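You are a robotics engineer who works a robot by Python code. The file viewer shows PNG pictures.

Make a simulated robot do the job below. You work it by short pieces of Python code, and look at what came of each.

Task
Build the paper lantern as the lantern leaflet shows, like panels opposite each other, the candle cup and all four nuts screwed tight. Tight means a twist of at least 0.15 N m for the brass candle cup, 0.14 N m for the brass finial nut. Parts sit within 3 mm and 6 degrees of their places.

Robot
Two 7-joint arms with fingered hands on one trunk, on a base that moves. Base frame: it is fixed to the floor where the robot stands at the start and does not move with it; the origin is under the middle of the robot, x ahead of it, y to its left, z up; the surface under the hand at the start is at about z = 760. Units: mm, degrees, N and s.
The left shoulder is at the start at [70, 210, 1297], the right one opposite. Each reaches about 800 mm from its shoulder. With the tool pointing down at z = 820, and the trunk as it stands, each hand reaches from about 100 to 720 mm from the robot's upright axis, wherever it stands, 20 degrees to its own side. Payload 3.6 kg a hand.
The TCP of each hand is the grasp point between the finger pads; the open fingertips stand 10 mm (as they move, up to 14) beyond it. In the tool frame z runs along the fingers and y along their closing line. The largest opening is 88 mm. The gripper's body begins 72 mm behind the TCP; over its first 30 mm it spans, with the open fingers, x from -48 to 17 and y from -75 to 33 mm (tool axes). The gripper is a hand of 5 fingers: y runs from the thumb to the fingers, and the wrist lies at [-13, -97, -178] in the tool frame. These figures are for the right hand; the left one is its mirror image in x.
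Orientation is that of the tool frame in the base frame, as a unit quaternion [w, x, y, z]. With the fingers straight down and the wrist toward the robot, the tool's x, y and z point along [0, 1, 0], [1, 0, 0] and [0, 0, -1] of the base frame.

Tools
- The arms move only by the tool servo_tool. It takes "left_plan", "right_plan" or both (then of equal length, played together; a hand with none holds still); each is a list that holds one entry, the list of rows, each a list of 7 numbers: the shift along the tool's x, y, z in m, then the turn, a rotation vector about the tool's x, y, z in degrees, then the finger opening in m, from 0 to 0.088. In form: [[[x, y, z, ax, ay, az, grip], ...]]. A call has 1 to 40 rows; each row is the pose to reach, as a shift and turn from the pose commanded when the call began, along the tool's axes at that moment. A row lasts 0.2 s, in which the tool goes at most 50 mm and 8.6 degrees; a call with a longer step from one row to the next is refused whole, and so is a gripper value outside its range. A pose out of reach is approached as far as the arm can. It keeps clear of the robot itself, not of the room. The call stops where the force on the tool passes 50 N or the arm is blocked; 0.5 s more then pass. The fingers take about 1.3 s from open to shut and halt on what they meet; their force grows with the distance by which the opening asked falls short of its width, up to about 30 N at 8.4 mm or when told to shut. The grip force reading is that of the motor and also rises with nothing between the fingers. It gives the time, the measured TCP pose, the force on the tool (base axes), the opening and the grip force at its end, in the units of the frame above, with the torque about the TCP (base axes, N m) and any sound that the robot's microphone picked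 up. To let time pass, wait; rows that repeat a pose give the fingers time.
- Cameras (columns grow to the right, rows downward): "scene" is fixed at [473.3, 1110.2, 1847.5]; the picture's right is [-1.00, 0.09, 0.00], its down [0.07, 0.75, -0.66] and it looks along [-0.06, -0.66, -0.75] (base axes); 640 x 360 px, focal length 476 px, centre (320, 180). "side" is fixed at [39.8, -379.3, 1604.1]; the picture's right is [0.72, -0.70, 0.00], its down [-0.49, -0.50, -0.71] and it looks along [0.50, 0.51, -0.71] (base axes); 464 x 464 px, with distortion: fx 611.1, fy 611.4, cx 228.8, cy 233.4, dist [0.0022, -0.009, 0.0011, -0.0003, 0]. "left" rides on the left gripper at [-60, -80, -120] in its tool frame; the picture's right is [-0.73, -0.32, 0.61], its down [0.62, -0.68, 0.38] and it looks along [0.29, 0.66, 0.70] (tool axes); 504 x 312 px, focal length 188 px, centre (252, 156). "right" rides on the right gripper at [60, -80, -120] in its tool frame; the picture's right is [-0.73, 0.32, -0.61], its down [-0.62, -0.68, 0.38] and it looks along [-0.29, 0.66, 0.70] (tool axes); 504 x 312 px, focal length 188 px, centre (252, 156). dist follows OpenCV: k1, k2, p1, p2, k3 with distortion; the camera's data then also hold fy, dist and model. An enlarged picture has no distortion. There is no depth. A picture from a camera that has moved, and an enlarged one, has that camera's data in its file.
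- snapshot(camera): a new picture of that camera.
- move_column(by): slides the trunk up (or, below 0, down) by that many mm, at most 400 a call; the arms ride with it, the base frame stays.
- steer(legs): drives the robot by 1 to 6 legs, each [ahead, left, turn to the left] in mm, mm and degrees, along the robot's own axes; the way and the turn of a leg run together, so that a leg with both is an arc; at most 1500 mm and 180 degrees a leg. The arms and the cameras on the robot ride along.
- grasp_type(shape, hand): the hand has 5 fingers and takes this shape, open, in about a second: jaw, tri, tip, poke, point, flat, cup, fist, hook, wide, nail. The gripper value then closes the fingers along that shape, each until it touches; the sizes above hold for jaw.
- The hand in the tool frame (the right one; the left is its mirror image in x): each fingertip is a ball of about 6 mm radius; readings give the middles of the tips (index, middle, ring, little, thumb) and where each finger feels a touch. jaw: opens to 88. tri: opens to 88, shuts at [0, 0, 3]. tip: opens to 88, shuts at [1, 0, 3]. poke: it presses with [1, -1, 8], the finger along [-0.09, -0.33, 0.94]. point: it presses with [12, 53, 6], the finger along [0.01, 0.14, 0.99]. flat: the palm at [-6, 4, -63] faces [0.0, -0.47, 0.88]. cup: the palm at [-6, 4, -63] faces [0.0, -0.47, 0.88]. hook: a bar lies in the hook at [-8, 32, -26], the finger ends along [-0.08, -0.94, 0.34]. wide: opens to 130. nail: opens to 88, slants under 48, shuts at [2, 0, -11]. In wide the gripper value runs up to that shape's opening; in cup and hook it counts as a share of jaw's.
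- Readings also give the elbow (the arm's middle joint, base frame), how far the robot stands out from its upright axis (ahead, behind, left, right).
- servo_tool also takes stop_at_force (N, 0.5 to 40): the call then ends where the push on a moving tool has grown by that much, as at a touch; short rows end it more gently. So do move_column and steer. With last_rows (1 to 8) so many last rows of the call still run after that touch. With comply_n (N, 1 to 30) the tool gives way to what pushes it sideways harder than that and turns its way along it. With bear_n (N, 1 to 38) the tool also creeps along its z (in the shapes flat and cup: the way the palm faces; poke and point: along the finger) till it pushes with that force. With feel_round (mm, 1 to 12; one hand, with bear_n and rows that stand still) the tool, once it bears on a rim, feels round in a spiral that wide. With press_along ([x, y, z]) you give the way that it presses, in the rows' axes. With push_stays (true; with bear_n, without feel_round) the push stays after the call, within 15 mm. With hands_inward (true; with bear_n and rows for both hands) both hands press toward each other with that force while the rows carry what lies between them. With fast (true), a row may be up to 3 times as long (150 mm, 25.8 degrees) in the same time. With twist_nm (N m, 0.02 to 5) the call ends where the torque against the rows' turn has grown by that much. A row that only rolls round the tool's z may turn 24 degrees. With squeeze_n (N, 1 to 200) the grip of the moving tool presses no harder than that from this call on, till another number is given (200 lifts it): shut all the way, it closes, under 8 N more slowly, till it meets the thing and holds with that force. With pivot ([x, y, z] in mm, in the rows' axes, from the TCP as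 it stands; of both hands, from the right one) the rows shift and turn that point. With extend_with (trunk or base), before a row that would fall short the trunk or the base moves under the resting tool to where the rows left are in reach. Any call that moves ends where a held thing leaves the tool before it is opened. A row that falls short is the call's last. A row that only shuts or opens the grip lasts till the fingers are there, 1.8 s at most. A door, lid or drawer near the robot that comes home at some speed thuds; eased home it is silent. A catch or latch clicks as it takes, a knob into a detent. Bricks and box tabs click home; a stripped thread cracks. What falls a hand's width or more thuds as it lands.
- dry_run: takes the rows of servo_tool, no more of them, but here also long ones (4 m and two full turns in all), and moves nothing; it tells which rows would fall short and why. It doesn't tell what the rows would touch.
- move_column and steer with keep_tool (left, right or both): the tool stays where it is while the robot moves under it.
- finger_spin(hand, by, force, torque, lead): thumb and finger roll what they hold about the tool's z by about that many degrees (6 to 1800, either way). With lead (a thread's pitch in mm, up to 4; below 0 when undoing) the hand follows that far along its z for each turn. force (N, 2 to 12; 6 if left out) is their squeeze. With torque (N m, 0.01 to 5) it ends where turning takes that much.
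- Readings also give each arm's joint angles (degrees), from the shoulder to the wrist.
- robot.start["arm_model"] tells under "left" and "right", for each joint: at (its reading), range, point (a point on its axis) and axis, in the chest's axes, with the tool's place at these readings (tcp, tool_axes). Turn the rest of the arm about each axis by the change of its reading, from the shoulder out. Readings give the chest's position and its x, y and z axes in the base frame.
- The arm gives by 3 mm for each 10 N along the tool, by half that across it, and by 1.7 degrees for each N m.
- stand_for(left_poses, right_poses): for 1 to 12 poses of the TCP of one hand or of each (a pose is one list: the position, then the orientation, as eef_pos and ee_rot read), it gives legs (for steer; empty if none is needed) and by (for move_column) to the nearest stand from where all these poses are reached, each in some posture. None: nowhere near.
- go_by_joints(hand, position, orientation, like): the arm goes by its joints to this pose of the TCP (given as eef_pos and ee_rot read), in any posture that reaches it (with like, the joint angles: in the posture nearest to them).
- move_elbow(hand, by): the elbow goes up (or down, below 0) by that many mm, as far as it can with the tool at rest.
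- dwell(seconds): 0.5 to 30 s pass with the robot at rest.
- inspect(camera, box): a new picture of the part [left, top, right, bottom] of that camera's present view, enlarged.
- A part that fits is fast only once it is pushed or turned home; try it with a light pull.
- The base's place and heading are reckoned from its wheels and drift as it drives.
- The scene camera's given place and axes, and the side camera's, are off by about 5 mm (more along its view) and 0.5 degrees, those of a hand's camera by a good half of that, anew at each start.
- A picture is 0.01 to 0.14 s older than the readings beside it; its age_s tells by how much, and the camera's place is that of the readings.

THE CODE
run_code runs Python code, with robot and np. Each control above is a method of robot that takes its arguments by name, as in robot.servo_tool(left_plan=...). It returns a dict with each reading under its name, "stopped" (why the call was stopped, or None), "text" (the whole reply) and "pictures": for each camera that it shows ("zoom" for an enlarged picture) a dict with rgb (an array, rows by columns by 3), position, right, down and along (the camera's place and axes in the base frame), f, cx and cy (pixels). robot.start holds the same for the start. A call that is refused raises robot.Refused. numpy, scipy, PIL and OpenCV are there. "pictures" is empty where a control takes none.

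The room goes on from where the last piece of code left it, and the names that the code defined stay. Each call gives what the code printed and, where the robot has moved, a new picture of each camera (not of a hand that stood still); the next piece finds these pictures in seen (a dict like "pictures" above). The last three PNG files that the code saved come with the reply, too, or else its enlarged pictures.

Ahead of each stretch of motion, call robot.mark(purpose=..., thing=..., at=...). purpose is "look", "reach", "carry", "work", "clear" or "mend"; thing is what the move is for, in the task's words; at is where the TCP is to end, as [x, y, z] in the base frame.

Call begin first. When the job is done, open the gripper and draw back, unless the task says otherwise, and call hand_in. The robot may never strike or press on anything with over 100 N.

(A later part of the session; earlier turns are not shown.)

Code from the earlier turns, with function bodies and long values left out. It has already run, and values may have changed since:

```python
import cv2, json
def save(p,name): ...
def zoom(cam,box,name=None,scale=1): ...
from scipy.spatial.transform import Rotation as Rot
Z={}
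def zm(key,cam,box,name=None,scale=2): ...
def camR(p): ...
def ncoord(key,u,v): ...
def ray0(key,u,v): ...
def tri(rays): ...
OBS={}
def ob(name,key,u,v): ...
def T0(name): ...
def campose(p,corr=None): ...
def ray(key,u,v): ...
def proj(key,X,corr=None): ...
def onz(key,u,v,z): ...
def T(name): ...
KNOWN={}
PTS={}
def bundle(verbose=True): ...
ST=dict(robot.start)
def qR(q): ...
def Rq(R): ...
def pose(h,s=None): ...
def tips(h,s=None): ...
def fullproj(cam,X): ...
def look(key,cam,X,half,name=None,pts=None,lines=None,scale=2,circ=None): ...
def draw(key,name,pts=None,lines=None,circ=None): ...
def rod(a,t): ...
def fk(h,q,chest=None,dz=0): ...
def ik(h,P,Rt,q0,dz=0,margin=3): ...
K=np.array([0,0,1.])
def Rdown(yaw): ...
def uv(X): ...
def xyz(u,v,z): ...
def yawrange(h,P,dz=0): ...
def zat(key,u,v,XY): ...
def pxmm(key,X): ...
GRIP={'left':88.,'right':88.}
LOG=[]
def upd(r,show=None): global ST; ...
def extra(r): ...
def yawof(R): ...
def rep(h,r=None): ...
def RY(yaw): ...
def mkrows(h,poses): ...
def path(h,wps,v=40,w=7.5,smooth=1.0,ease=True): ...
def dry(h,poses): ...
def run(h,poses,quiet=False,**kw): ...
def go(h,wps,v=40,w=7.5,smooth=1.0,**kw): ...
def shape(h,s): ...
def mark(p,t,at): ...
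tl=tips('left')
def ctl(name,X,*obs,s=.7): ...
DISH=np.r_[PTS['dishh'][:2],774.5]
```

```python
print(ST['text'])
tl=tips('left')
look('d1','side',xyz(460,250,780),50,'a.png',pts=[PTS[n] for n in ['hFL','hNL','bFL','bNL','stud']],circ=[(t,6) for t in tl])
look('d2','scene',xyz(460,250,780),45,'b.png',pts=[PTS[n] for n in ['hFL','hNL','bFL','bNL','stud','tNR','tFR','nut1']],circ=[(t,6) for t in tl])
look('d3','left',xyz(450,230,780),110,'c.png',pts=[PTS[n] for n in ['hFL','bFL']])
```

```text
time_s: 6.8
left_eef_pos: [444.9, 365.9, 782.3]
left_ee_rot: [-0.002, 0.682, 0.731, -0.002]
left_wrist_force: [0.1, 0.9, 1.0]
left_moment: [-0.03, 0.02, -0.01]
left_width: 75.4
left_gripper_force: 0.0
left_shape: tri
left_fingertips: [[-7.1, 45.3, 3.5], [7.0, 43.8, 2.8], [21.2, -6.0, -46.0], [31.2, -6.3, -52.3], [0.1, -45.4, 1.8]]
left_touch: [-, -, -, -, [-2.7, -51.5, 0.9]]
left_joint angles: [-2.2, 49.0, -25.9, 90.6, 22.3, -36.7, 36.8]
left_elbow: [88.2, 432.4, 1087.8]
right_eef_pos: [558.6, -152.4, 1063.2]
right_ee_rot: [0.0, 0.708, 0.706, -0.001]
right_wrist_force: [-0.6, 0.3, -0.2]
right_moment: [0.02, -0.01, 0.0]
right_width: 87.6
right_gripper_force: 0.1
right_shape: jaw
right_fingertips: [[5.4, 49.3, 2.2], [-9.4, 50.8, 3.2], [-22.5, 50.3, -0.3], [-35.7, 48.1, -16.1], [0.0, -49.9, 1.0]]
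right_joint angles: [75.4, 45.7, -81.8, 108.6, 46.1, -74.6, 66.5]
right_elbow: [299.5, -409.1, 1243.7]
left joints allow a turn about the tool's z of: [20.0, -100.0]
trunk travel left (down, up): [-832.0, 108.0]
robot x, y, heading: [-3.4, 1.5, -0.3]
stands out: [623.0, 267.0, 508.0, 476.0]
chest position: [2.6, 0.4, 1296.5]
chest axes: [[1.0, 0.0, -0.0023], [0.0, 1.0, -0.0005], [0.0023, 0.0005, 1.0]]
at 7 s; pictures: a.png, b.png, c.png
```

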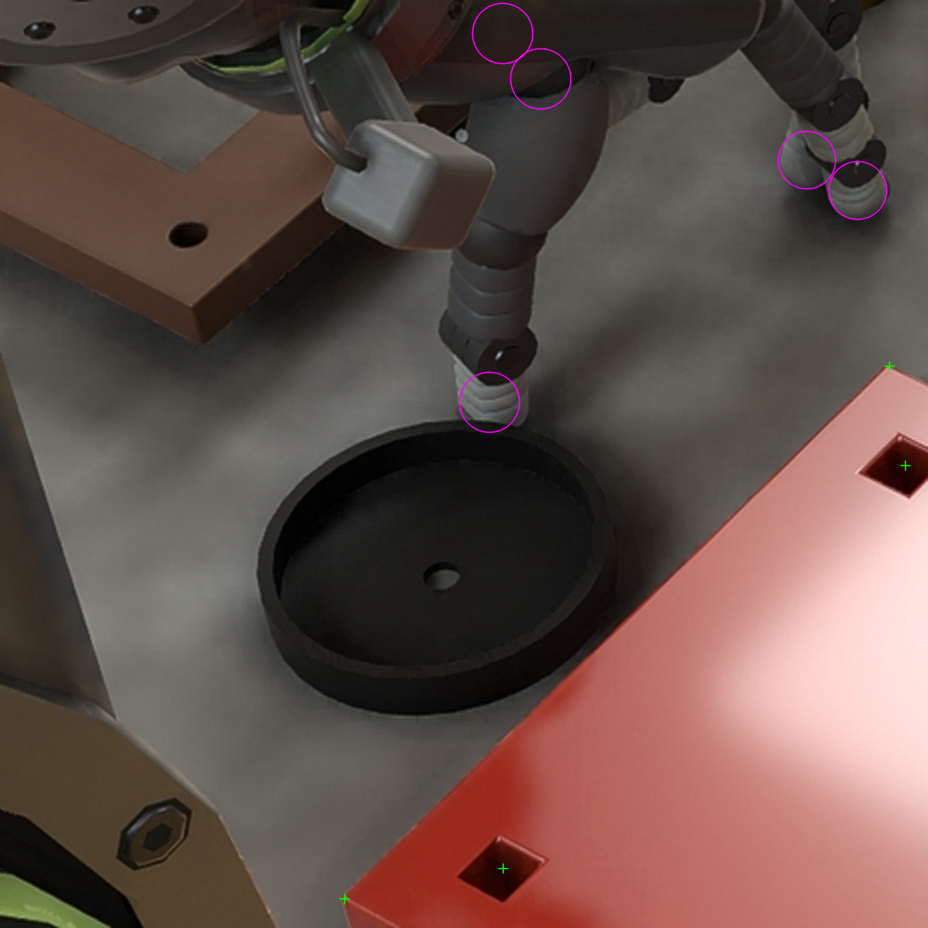

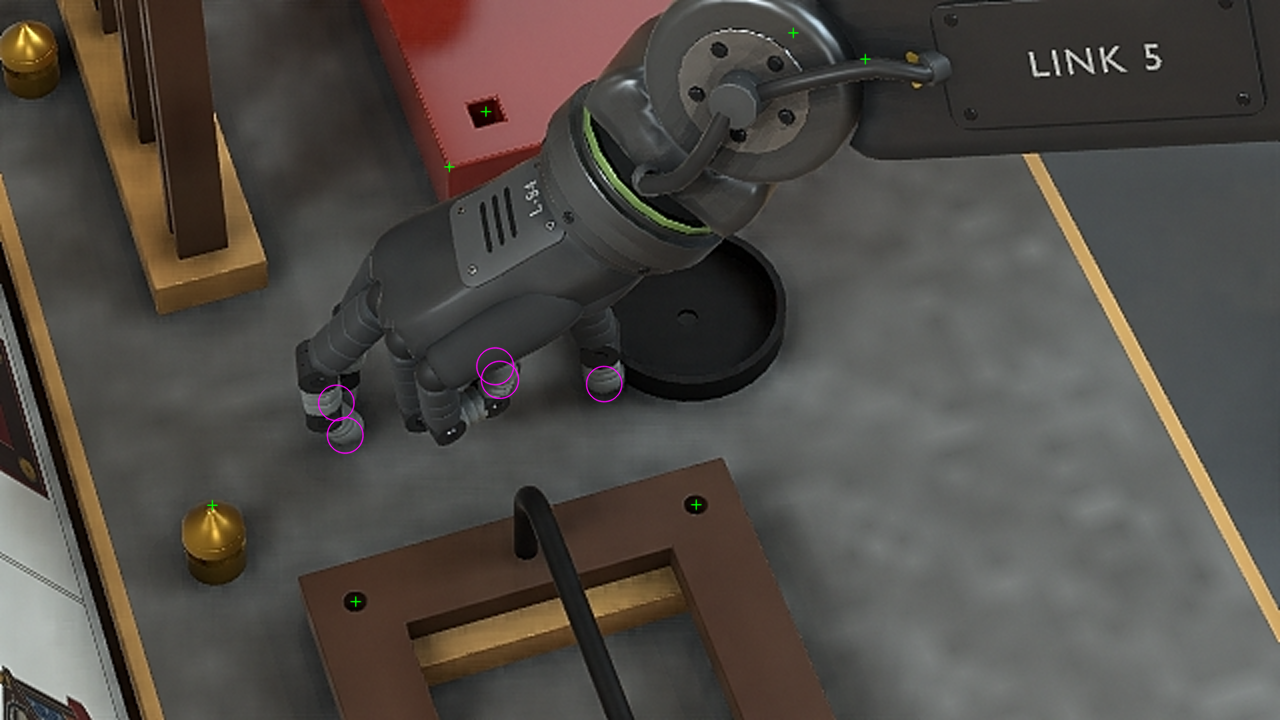

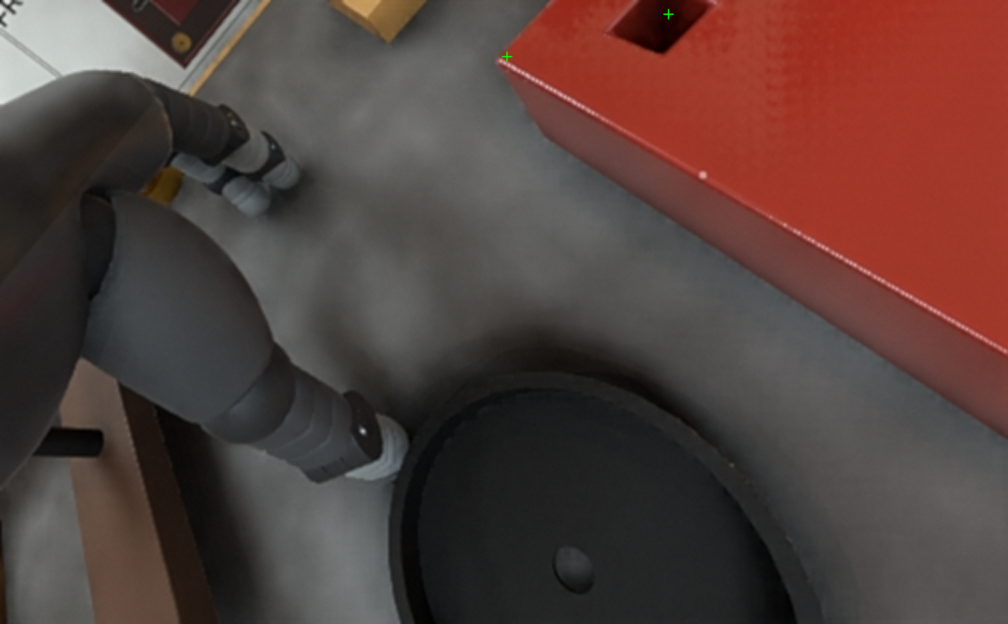

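```python
ob('dish2','d1',441,577);ob('dish2','d2',687,317);ob('dish2','d3',574,569);ob('bFL','d3',498,61)
ctl('Lth2',tl[4],('d1',491,402),('d2',603,380));ctl('Lin2',tl[0],('d1',858,188));ctl('Lmi2',tl[1],('d2',345,430))
bundle();print(PTS['dish2'],uv(PTS['dish2']),PTS['stud'])
DISH=np.r_[PTS['dish2'][:2],772.5]
p,R=pose('left')
mark('mend','drip dish',DISH+[0,0,9])
r=go('left',[(p+[2,0,26],None,77,12),(DISH+[0,0,36],RY(-10),79,30),(DISH+[0,0,26],None,79,8)],smooth=0.7)
look('d4','side',DISH+[0,0,15],45,'a.png',pts=[PTS['dish2']],circ=[(t,6) for t in tips('left')])
```

```text
scene [-0.94  4.37  2.17  0.19 -0.32  0.44]
side [ 0.84 -2.32  2.79  0.06 -0.01  0.08]
left [-1.02 -2.05  0.24 -0.16 -0.27 -0.11]
right [ 1.41 -0.18 -6.22 -0.03 -0.24  0.15]
sd stud [0.39 0.44 0.54]
big res [('bFL', 'l1', array([-0.9,  0.4])), ('bFL', 'd3', array([ 1. , -0.4])), ('Y2R', 'r_right', array([-0.9,  0.5]))]
[367.84 334.98 776.33] [437.54 236.8  776.33] [390.96 196.61 823.55]
left t=8.8 uvz=[438.09 235.87 799.1 ] yaw=-9.6 zaxis_uv=[0.35 0.09] w=77.5 gf=0.2 F=[-0.2   0.46 -0.1 ] M=[-0.005, -0.019, 0.0] q=[-21.0, 51.2, -17.8, 108.4, 9.0, -40.2, 49.2] chestz=1297.0
   stopped: None | left joints allow a turn about the tool's z of: [30.0, -80.0] | []
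at 9 s; pictures: scene, left, side, a.png
```

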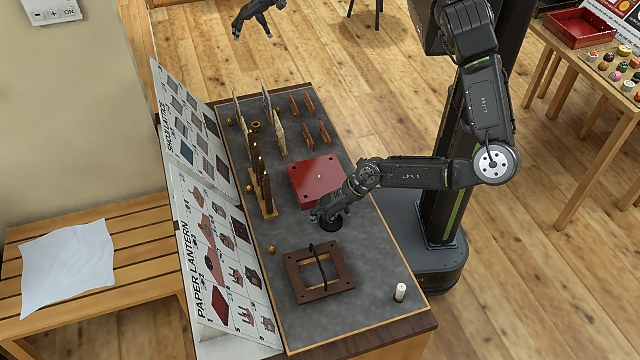

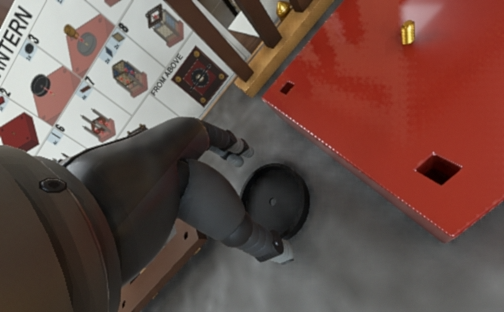

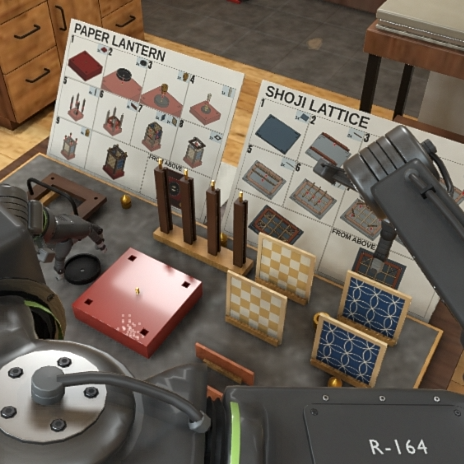

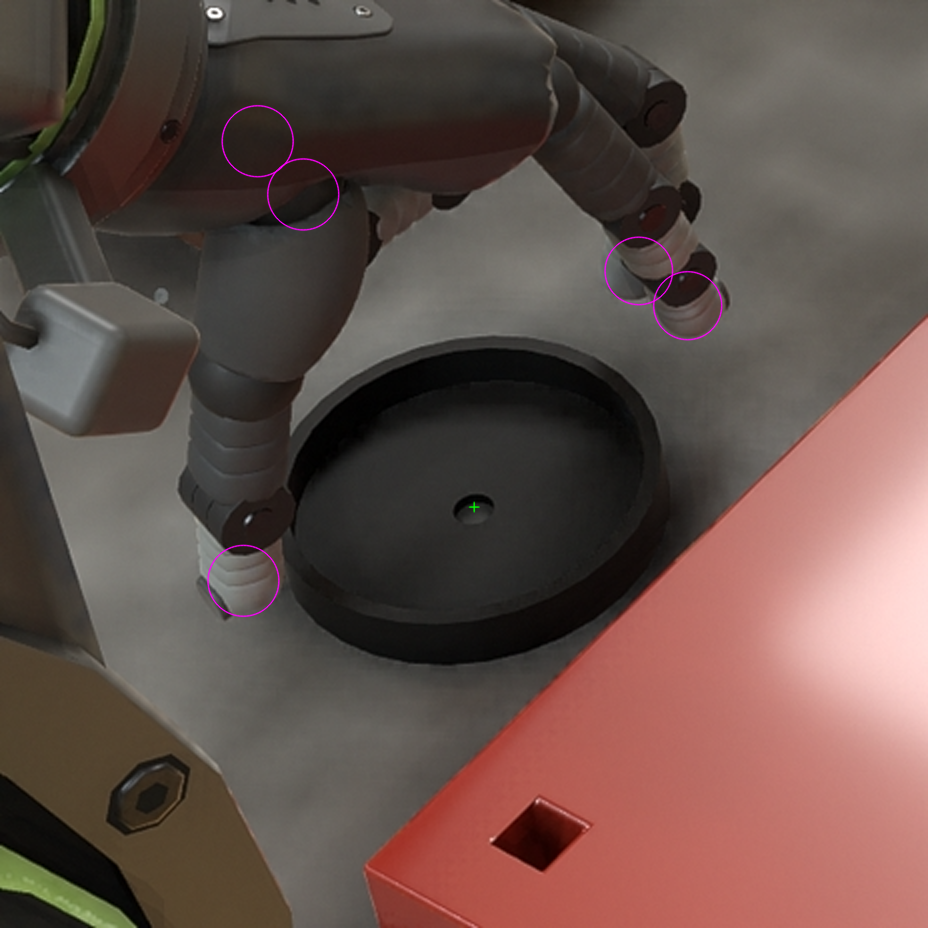

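```python
zm('l2','left',[235,0,504,250],None,3); draw('l2','a.png',pts=[PTS[n] for n in ['hFL','hNL','bFL','bNL','stud','dish2']])
r=go('left',[(DISH+[0,0,13],RY(-10),79,5),(DISH+[0,0,6.5],None,79,1.5)],smooth=0.5,stop_at_force=2.0)
print(ST['left_fingertips'])
```

```text
left t=11.1 uvz=[436.63 237.05 780.4 ] yaw=-10.2 zaxis_uv=[-0.28  0.23] w=77.5 gf=0.0 F=[-1.24 -0.    1.3 ] M=[0.027, -0.017, 0.0] q=[-19.8, 49.8, -19.5, 104.8, 8.8, -38.1, 47.8] chestz=1296.9
   stopped: stopped in row 9 (left hand): the force on the tool changed by as much as was asked; the commanded pose now lies on the row's line, as far along as the tool got | left joints allow a turn about the tool's z of: [30.0, -80.0] | stopped in row 9 (left hand): the force on the tool changed by as much as was asked; the commanded pose now lies on the row's line, as far along as the tool got | []
[[-6.8, 45.2, 2.6], [6.9, 45.4, 3.4], [21.2, -6.0, -46.0], [31.2, -6.3, -52.3], [-0.2, -46.6, 1.9]]
at 11 s; pictures: scene, left, side, a.png
```

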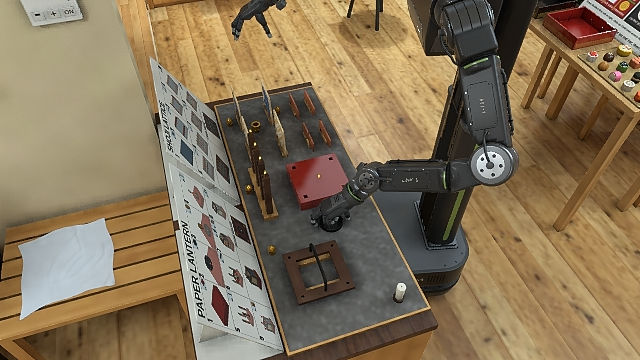

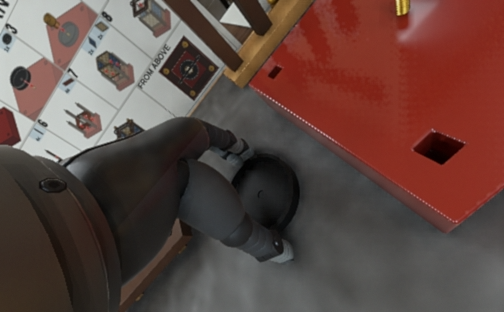

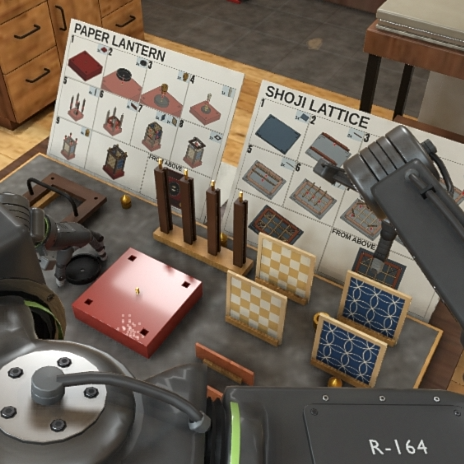

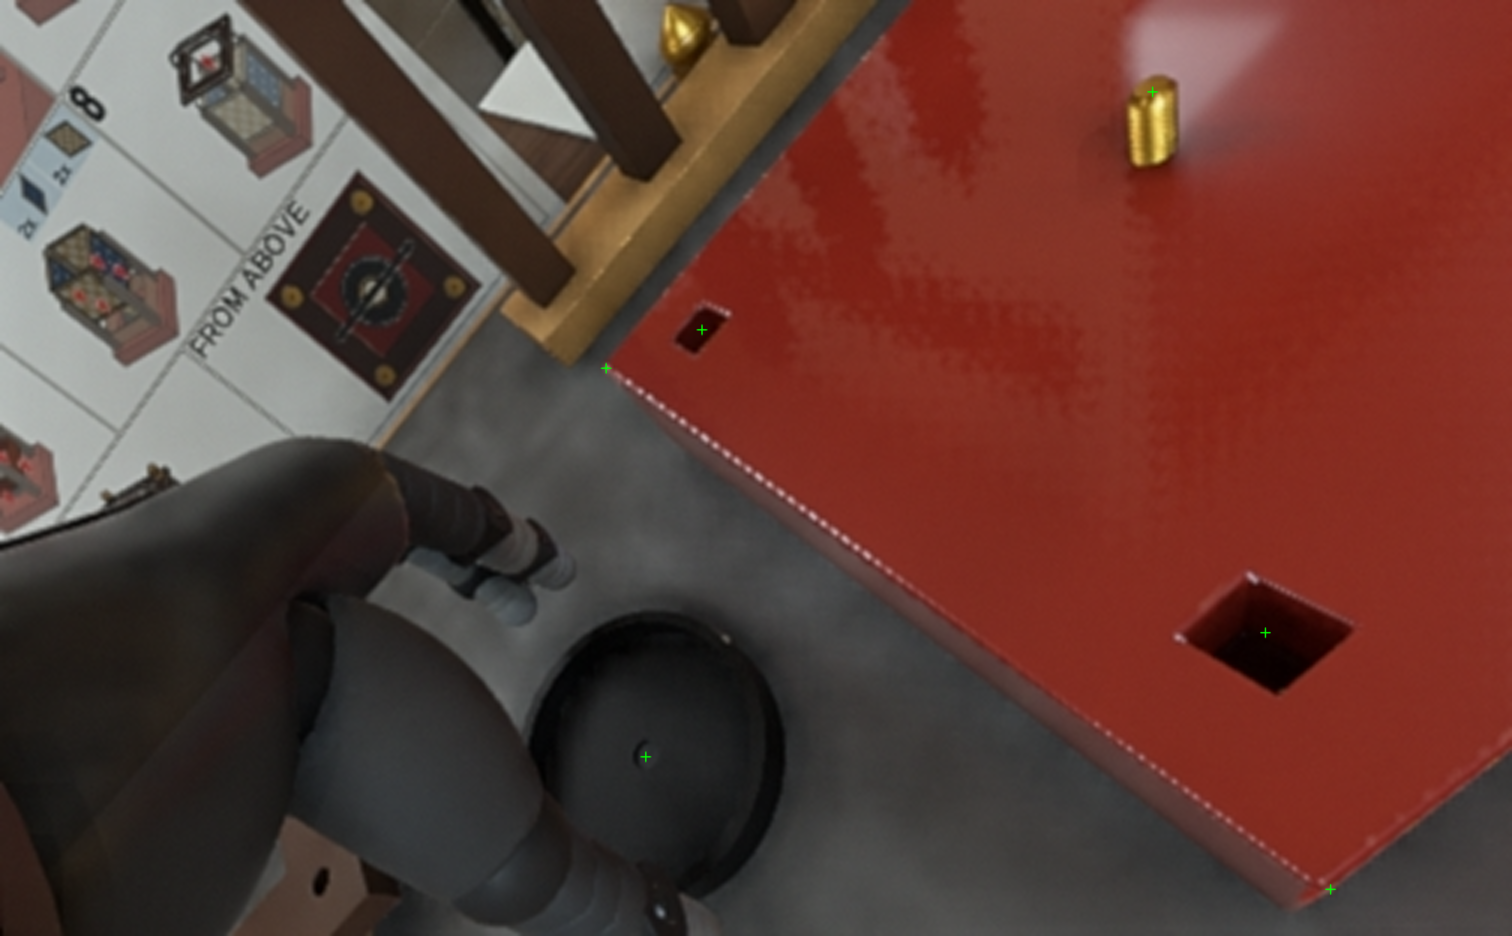

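```python
ob('hNL','l2',1264,632);ob('hFL','l2',703,327.5);ob('stud','l2',1154,88);ob('dish2','l2',647,754)
def hold(h,g,n=1,dz=0,**kw):
    p0=[0,0,-dz/1000,0,0,0,g/1000]
    r=robot.servo_tool(**{h+'_plan':[[p0]*n]},**kw); upd(r); GRIP[h]=g; rep(h,r); print('   tips',ST[h+'_fingertips']); return r
mark('reach','drip dish',pose('left')[0])
r=hold('left',0,1,dz=0.7,squeeze_n=10)
look('d5','side',DISH+[0,0,15],40,'a.png',pts=[PTS['dish2']],circ=[(t,6) for t in tips('left')])
```

```text
left t=12.8 uvz=[436.73 237.03 780.6 ] yaw=-10.3 zaxis_uv=[-0.48  0.1 ] w=61.2 gf=10.0 F=[ 0.61 -0.87  0.9 ] M=[0.015, 0.017, -0.03] q=[-19.7, 49.8, -19.5, 104.8, 9.0, -38.1, 47.8] chestz=1297.0
   stopped: None | left joints allow a turn about the tool's z of: [30.0, -80.0] | ['left_touch: [[-5.9, 33.4, 3.4], [6.7, 33.9, 3.2], -, -, [1.2, -31.8, 2.7]]']
   tips [[-7.3, 38.3, 2.7], [7.3, 37.7, 3.4], [21.4, -6.0, -50.8], [31.4, -5.4, -55.9], [-0.2, -36.1, 3.1]]
at 13 s; pictures: scene, left, side, a.png
```

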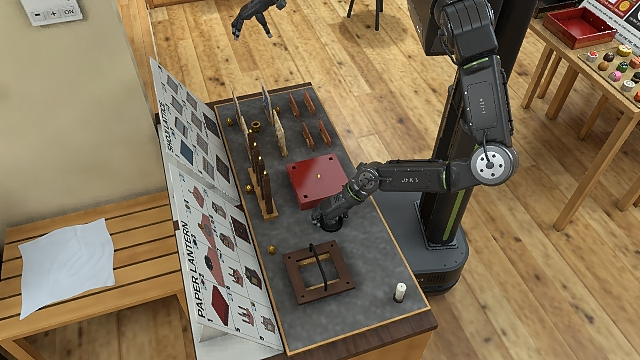

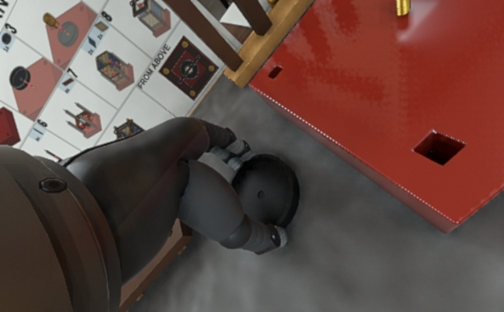

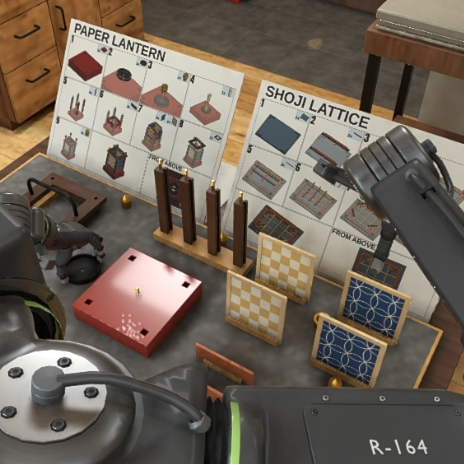

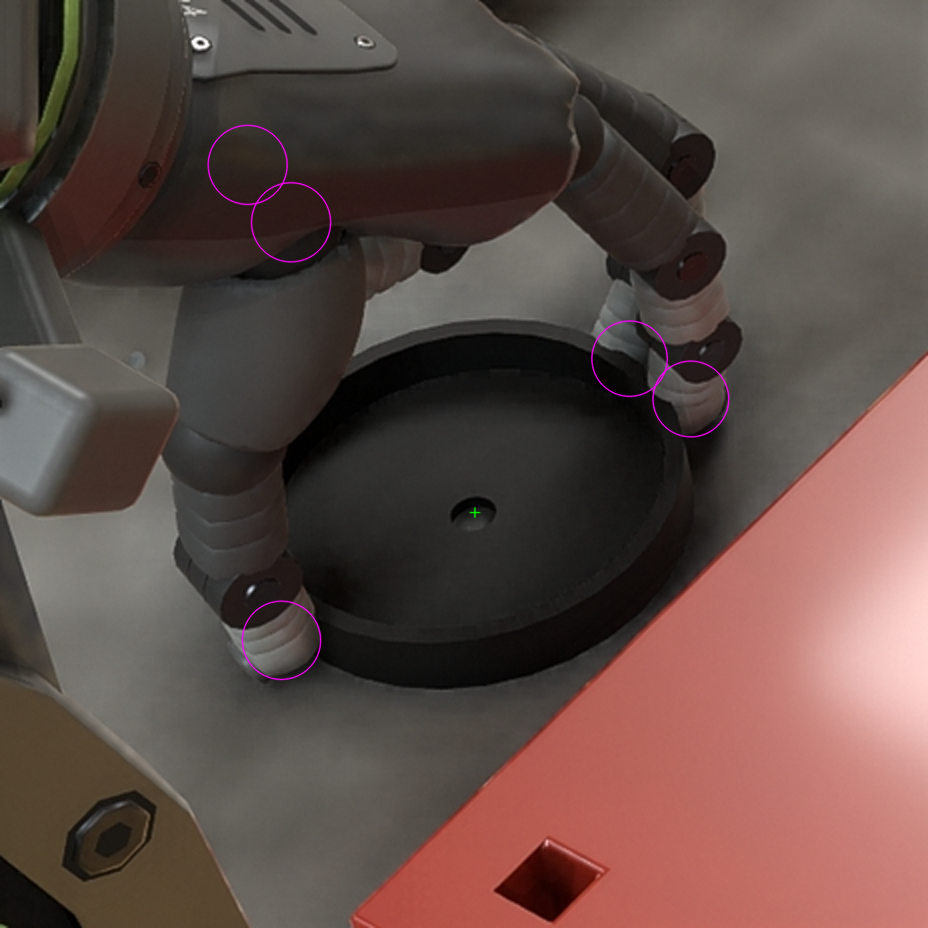

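```python
bundle(False)
p,R=pose('left'); hole=onz('d5',473,514,776.2); off=R.T@(hole-p); print(off,PTS['stud'],uv(PTS['stud']))
STUD=PTS['stud'].copy()
Rt=RY(-15)
tg=STUD+[0,0,8]-Rt@off
mark('carry','drip dish',tg-[0,0,17])
r=go('left',[(p+[0,0,52],RY(-10),0,20),(tg+[0,0,10],Rt,0,35),(tg,None,0,8)],smooth=1)
p,R=pose('left'); hp=p+R@off
look('d6','side',STUD,30,'a.png',pts=[hp,STUD]);look('d7','left',STUD,45,'b.png',pts=[hp,STUD]);look('d8','scene',STUD,20,'c.png',pts=[hp,STUD]);print(uv(hp))
```

```text
[-0.01  0.6   4.4 ] [391.01 196.56 823.8 ] [426.78  96.88 823.8 ]
left t=15.2 uvz=[425.86  94.87 837.8 ] yaw=-15.0 zaxis_uv=[ 0.33 -0.34] w=61.1 gf=9.3 F=[ 0.29 -0.48  0.3 ] M=[0.005, -0.022, -0.03] q=[-9.2, 36.8, -29.1, 118.3, 0.9, -60.9, 44.4] chestz=1297.0
   stopped: None | left joints allow a turn about the tool's z of: [260.0, -50.0] | ['left_touch: [[-5.8, 33.8, 3.0], [6.9, 34.1, 2.7], -, -, [0.9, -31.9, 2.3]]']
[426.47  94.68 833.41]
at 15 s; pictures: scene, left, side, a.png, b.png, c.png
```

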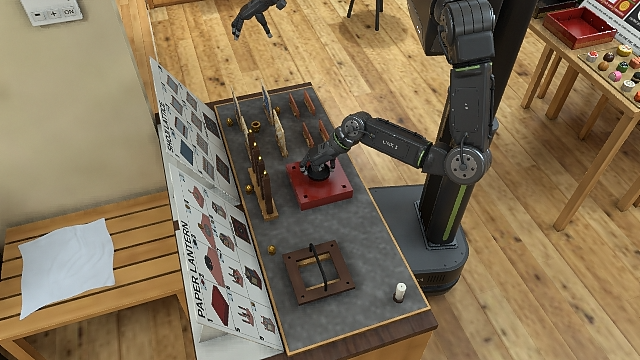

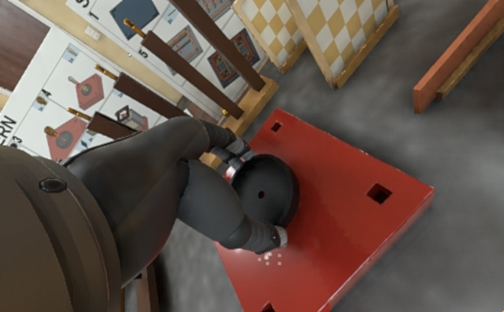

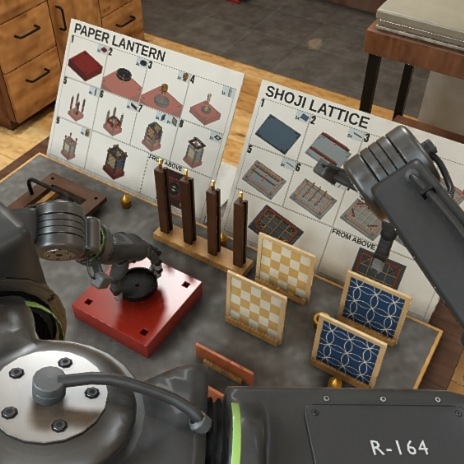

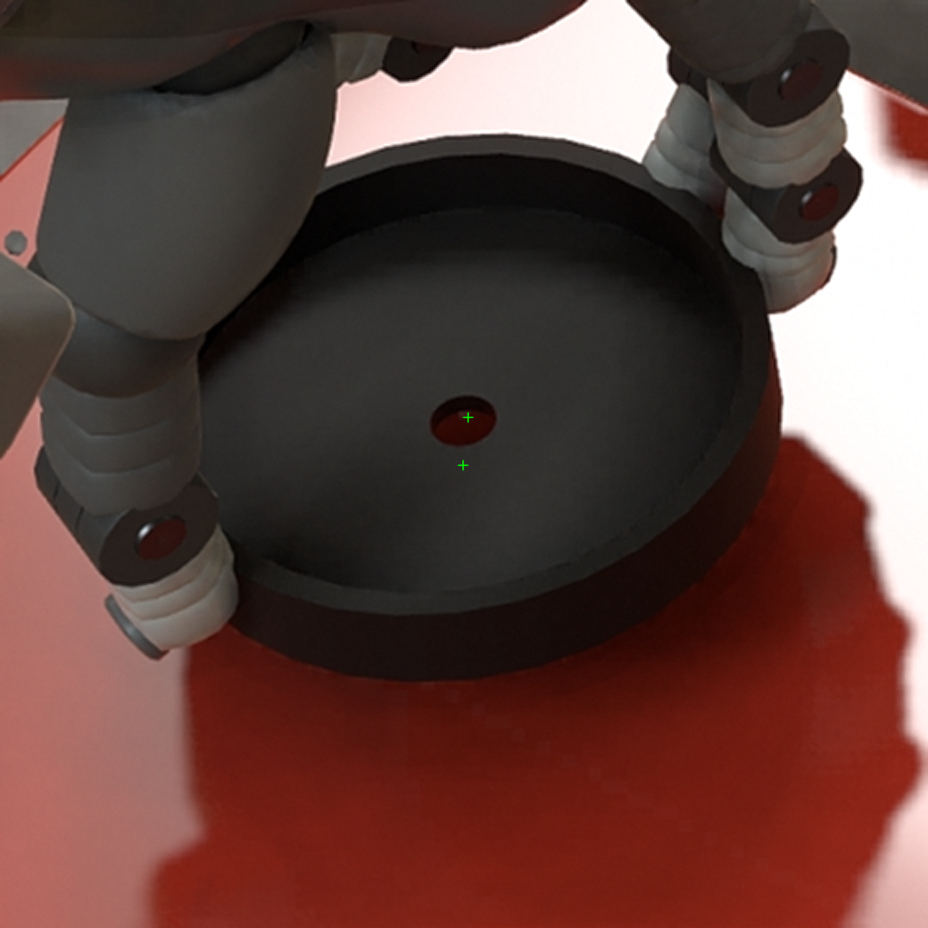

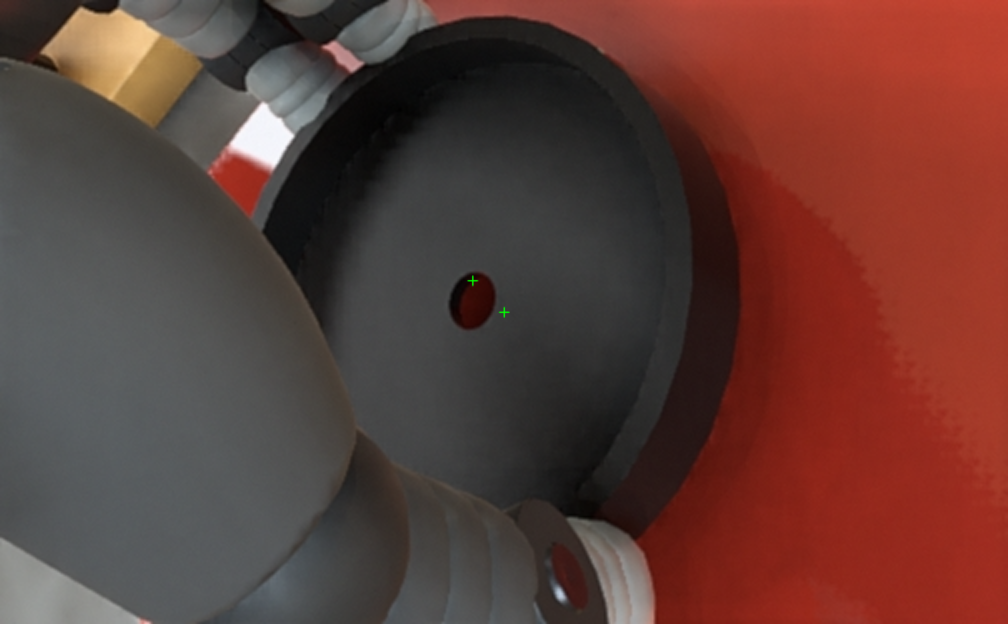

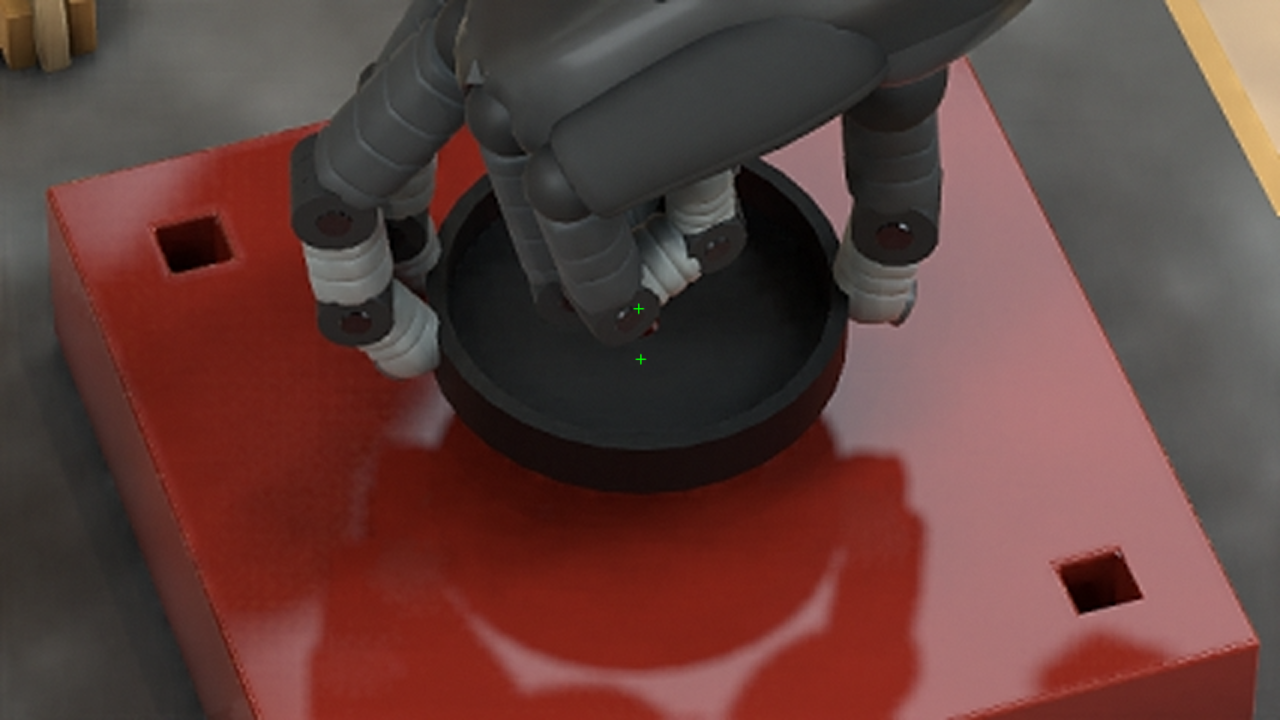

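```python
print(tri([ray('d6',463,420),ray('d7',472,300)]))
X,_=tri([ray('d6',463,420),ray('d7',472,300)]); print(uv(X),uv(STUD))
def circle(c,r,n=36,ax=K):
    ax=ax/np.linalg.norm(ax); a=np.cross(ax,[1,0,0]);a/=np.linalg.norm(a);b=np.cross(ax,a)
    return [c+r*(np.cos(t)*a+np.sin(t)*b) for t in np.linspace(0,2*np.pi,n+1)]
L=[circle(X+[0,0,7.7],34.2),circle(X-[0,0,2.3],34.2),circle(X,3.6)]
draw('d8','a.png',lines=L,pts=[PTS['hFR'],PTS['hNL']]);draw('d6','b.png',lines=L)
look('d9','left',(PTS['hFR']+PTS['hNR'])/2,90,'c.png',pts=[PTS[n] for n in ['hFR','hNR','bFR','bNR']])
```

```text
(array([392.68, 197.99, 828.35]), [0.23, 0.23])
[428.74  97.86 828.35] [426.78  96.88 823.8 ]
at 15 s; pictures: a.png, b.png, c.png
```

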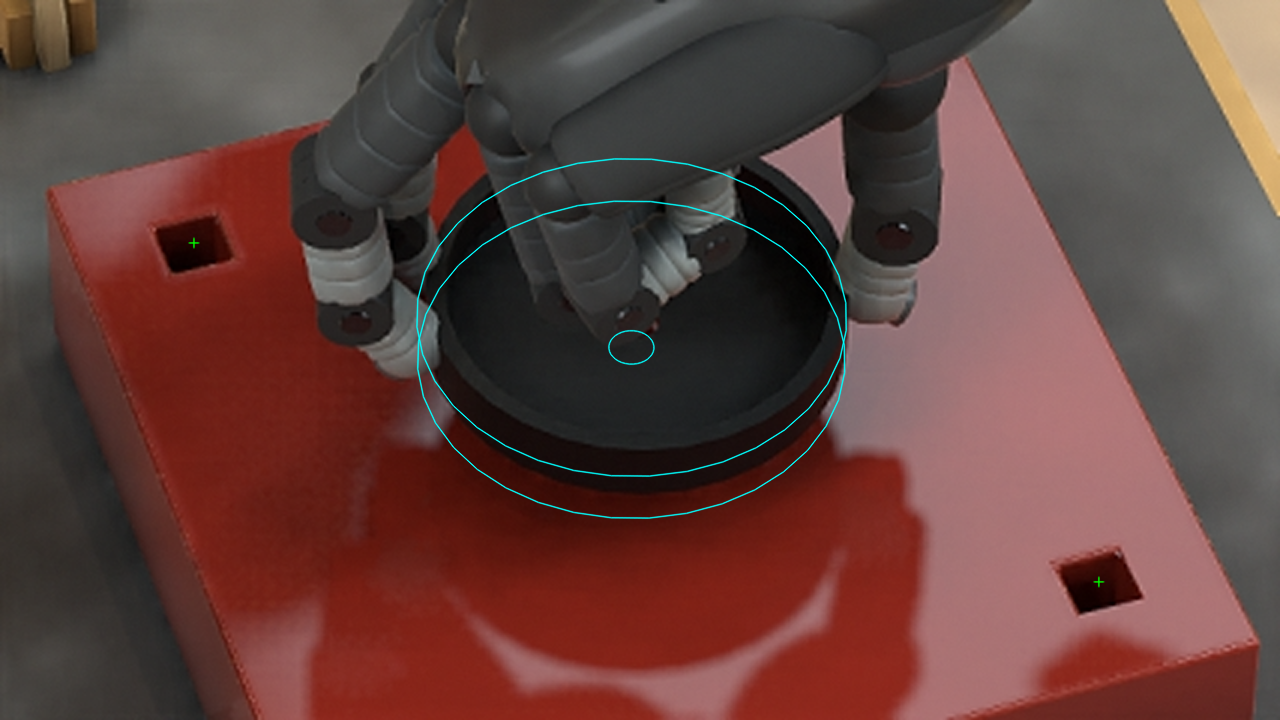

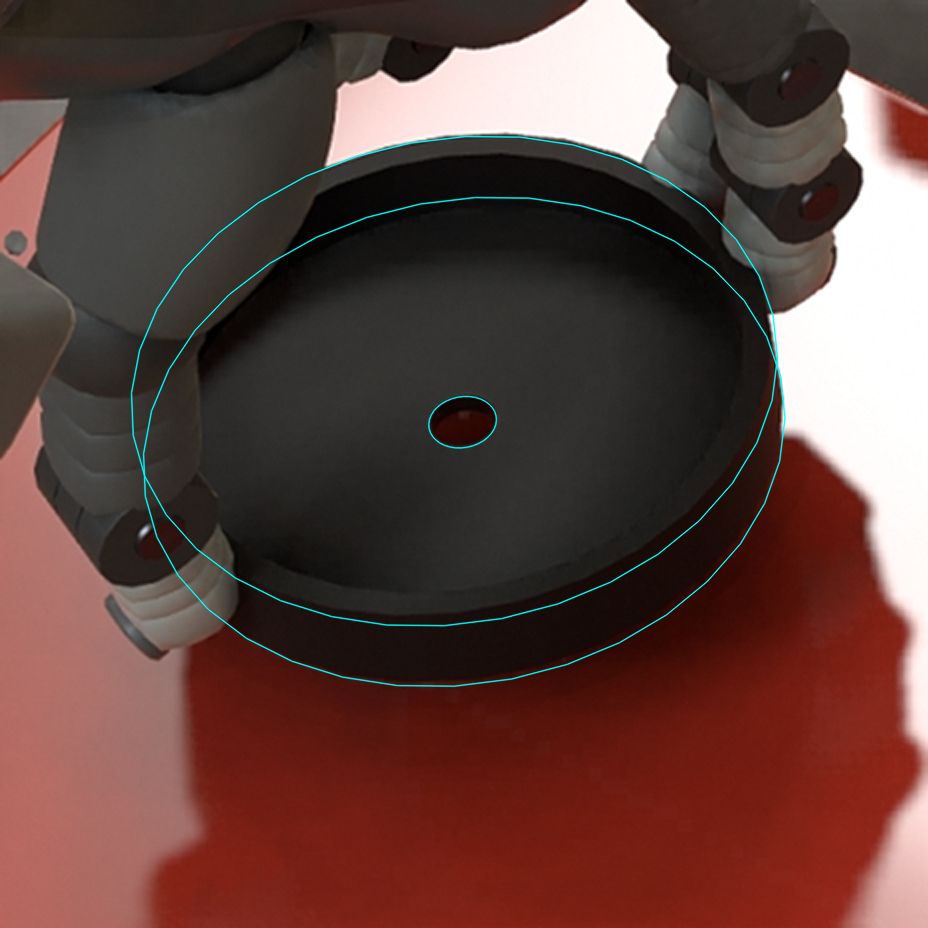

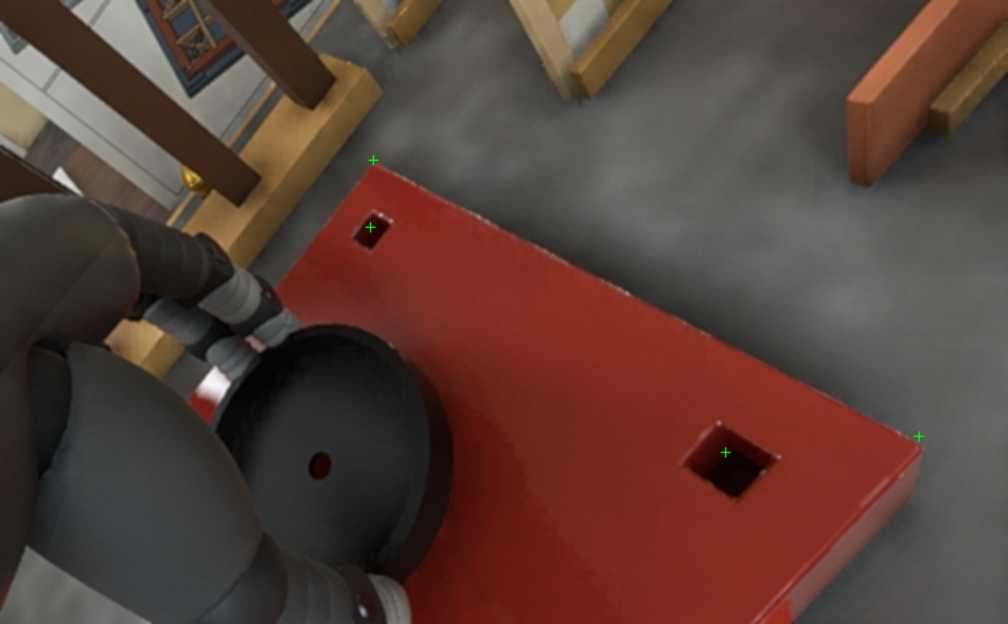

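```python
X,e=tri([ray('d6',463,420),ray('d8',639,320)]); print(uv(X),e,uv(STUD))
L=[circle(X+[0,0,7.7],33.5),circle(X-[0,0,2.3],33.5),circle(X,3.6)]
draw('d8','a.png',lines=L,pts=[PTS['hFR'],PTS['hNL']])
print(uv(onz('s_base',458.5,354,STUD[2])),uv(onz('c_base',612,290,STUD[2])))
```

```text
[426.77  95.78 831.99] [0.01, 0.01] [426.78  96.88 823.8 ]
[426.62  96.76 823.8 ] [426.86  96.88 823.8 ]
at 15 s; pictures: a.png
```

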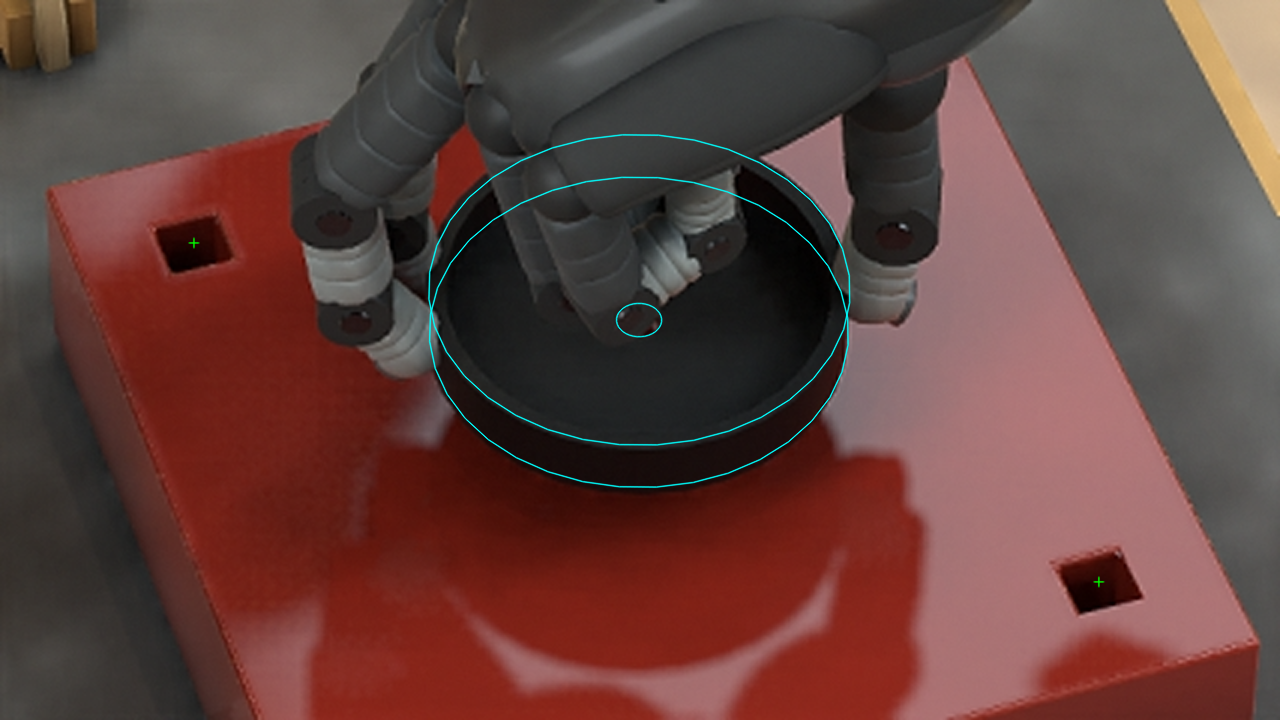

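```python
def rel(h,steps,g=None,v=3,smooth=0.5,**kw):
    "steps: cumulative (du,dv,dz[,v]) shifts in the table frame"
    p,R=pose(h)
    return go(h,[(p+xyz(*s[:3]),None,g,*(s[3:4] or (v,))) for s in steps],smooth=smooth,**kw)
r=rel('left',[(0,0.8,-3,3),(0,0.8,-19,2)],stop_at_force=3)
look('d6','side',STUD,30,'a.png',pts=[STUD])
```

```text
left t=17.8 uvz=[426.83  97.93 821.3 ] yaw=-15.0 zaxis_uv=[ 0.33 -0.34] w=60.9 gf=9.9 F=[-0.12 -0.9   1.1 ] M=[0.041, 0.083, 0.03] q=[-8.8, 36.8, -30.4, 114.8, 0.0, -57.7, 45.6] chestz=1296.9
   stopped: None | left joints allow a turn about the tool's z of: [260.0, -60.0] | ['left_touch: [[-6.8, 34.1, 3.2], [6.1, 34.1, 2.8], -, -, [0.2, -32.2, 1.6]]']
at 18 s; pictures: scene, left, side, a.png
```

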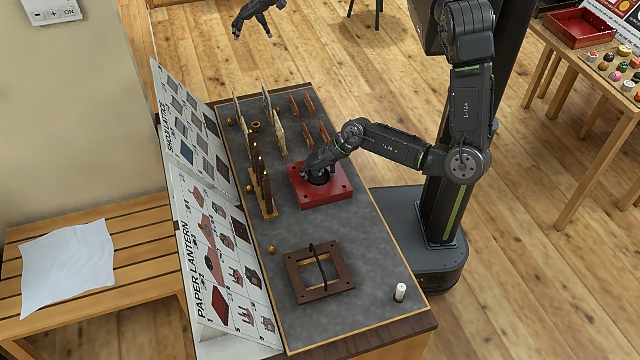

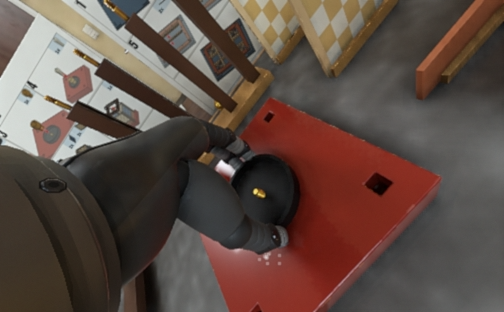

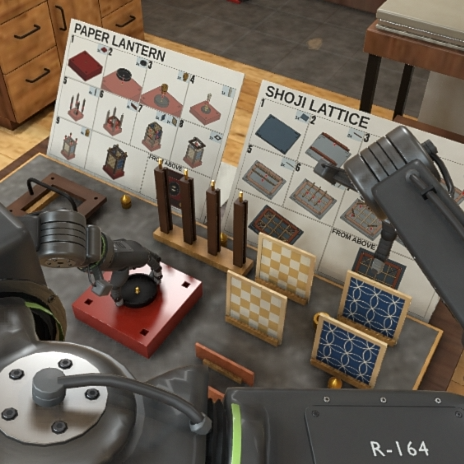

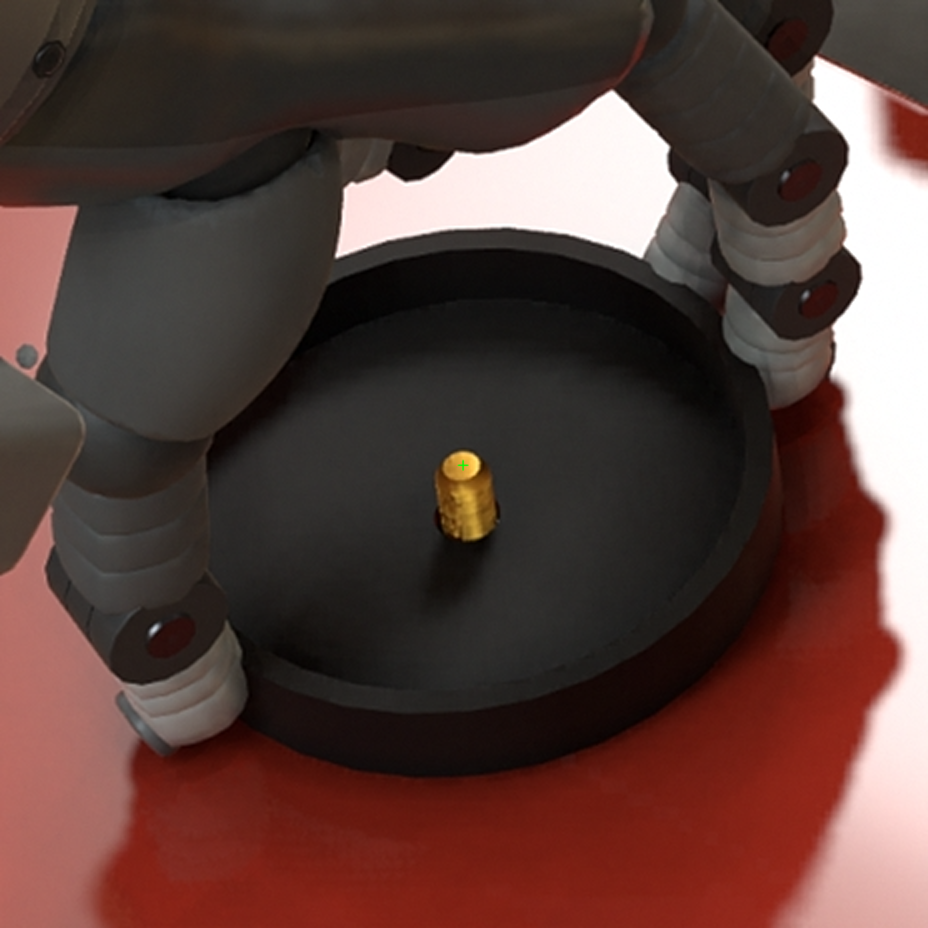

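```python
import re
def parse(t,k):
    m=re.search(k+r': (\[.*\])',t); return np.array(json.loads(m.group(1)))
txt=[robot.start['text']]+LOG
for i,t in enumerate(txt): print(i,parse(t,'left_eef_pos'),parse(t,'right_eef_pos'))
look('d9b','left',STUD,60,None)
for k,i in [('l_base',0),('l1',2),('d3',3),('l2',4),('d7',7),('d9b',8)]:
    p=parse(txt[i],'left_eef_pos');R=qR(parse(txt[i],'left_ee_rot'));z=Z[k]
    print(k,R.T@(z['position']-p),np.round(R.T@z['along'],4).tolist(),np.round(R.T@z['right'],4).tolist())
    q=parse(txt[i],'left_joint angles'); pf,Rf,_,_=fk('left',q); print('   fk-p',pf-p,np.degrees(Rot.from_matrix(Rf@R.T).as_rotvec()))
print(ST['left_eef_pos'],ST['left_ee_rot'])
```

```text
0 [ 373.4  269.5 1013. ] [ 558.5 -152.6 1063.4]
1 [ 373.6  269.9 1013.4] [ 558.5 -153.  1063.9]
2 [446.7 370.  818.7] [ 558.6 -152.4 1063.2]
3 [444.9 365.9 782.3] [ 558.6 -152.4 1063.2]
4 [368.6 334.2 799.1] [ 558.7 -152.4 1063.1]
5 [366.9 335.  780.4] [ 558.8 -152.4 1063. ]
6 [367.  335.  780.6] [ 558.7 -152.5 1063.1]
7 [390.6 194.4 837.8] [ 558.6 -152.9 1063.2]
8 [390.8 197.6 821.3] [ 559.6 -153.  1062. ]
l_base [ -58.64  -79.64 -120.01] [0.2916, 0.658, 0.6943] [-0.7245, -0.3222, 0.6094]
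   fk-p [-2.41 -1.71  2.48] [ 0.14 -0.27 -0.01]
l1 [ -60.62  -80.41 -119.52] [0.2899, 0.6573, 0.6956] [-0.7253, -0.3233, 0.6078]
   fk-p [-2.4  -1.45  2.17] [ 0.18 -0.18 -0.07]
d3 [ -60.02  -80.13 -120.26] [0.2914, 0.6577, 0.6946] [-0.7256, -0.3213, 0.6086]
   fk-p [-2.59 -2.19  2.08] [ 0.29 -0.11  0.09]
l2 [ -59.05  -79.38 -120.91] [0.2882, 0.6569, 0.6968] [-0.7252, -0.3253, 0.6067]
   fk-p [-1.52 -1.18  2.14] [-0.01 -0.17 -0.05]
d7 [ -57.43  -81.72 -119.84] [0.2899, 0.6585, 0.6945] [-0.7245, -0.323, 0.6088]
   fk-p [-2.95 -0.37  1.38] [ 0.08 -0.26 -0.07]
d9b [ -59.4   -80.69 -118.93] [0.2893, 0.6578, 0.6954] [-0.7242, -0.3246, 0.6083]
   fk-p [-2.07 -0.85  0.43] [ 0.06 -0.22 -0.03]
[390.8, 197.6, 821.3] [0.004, 0.714, 0.701, 0.001]
at 18 s; pictures: 080_zoom.png
```

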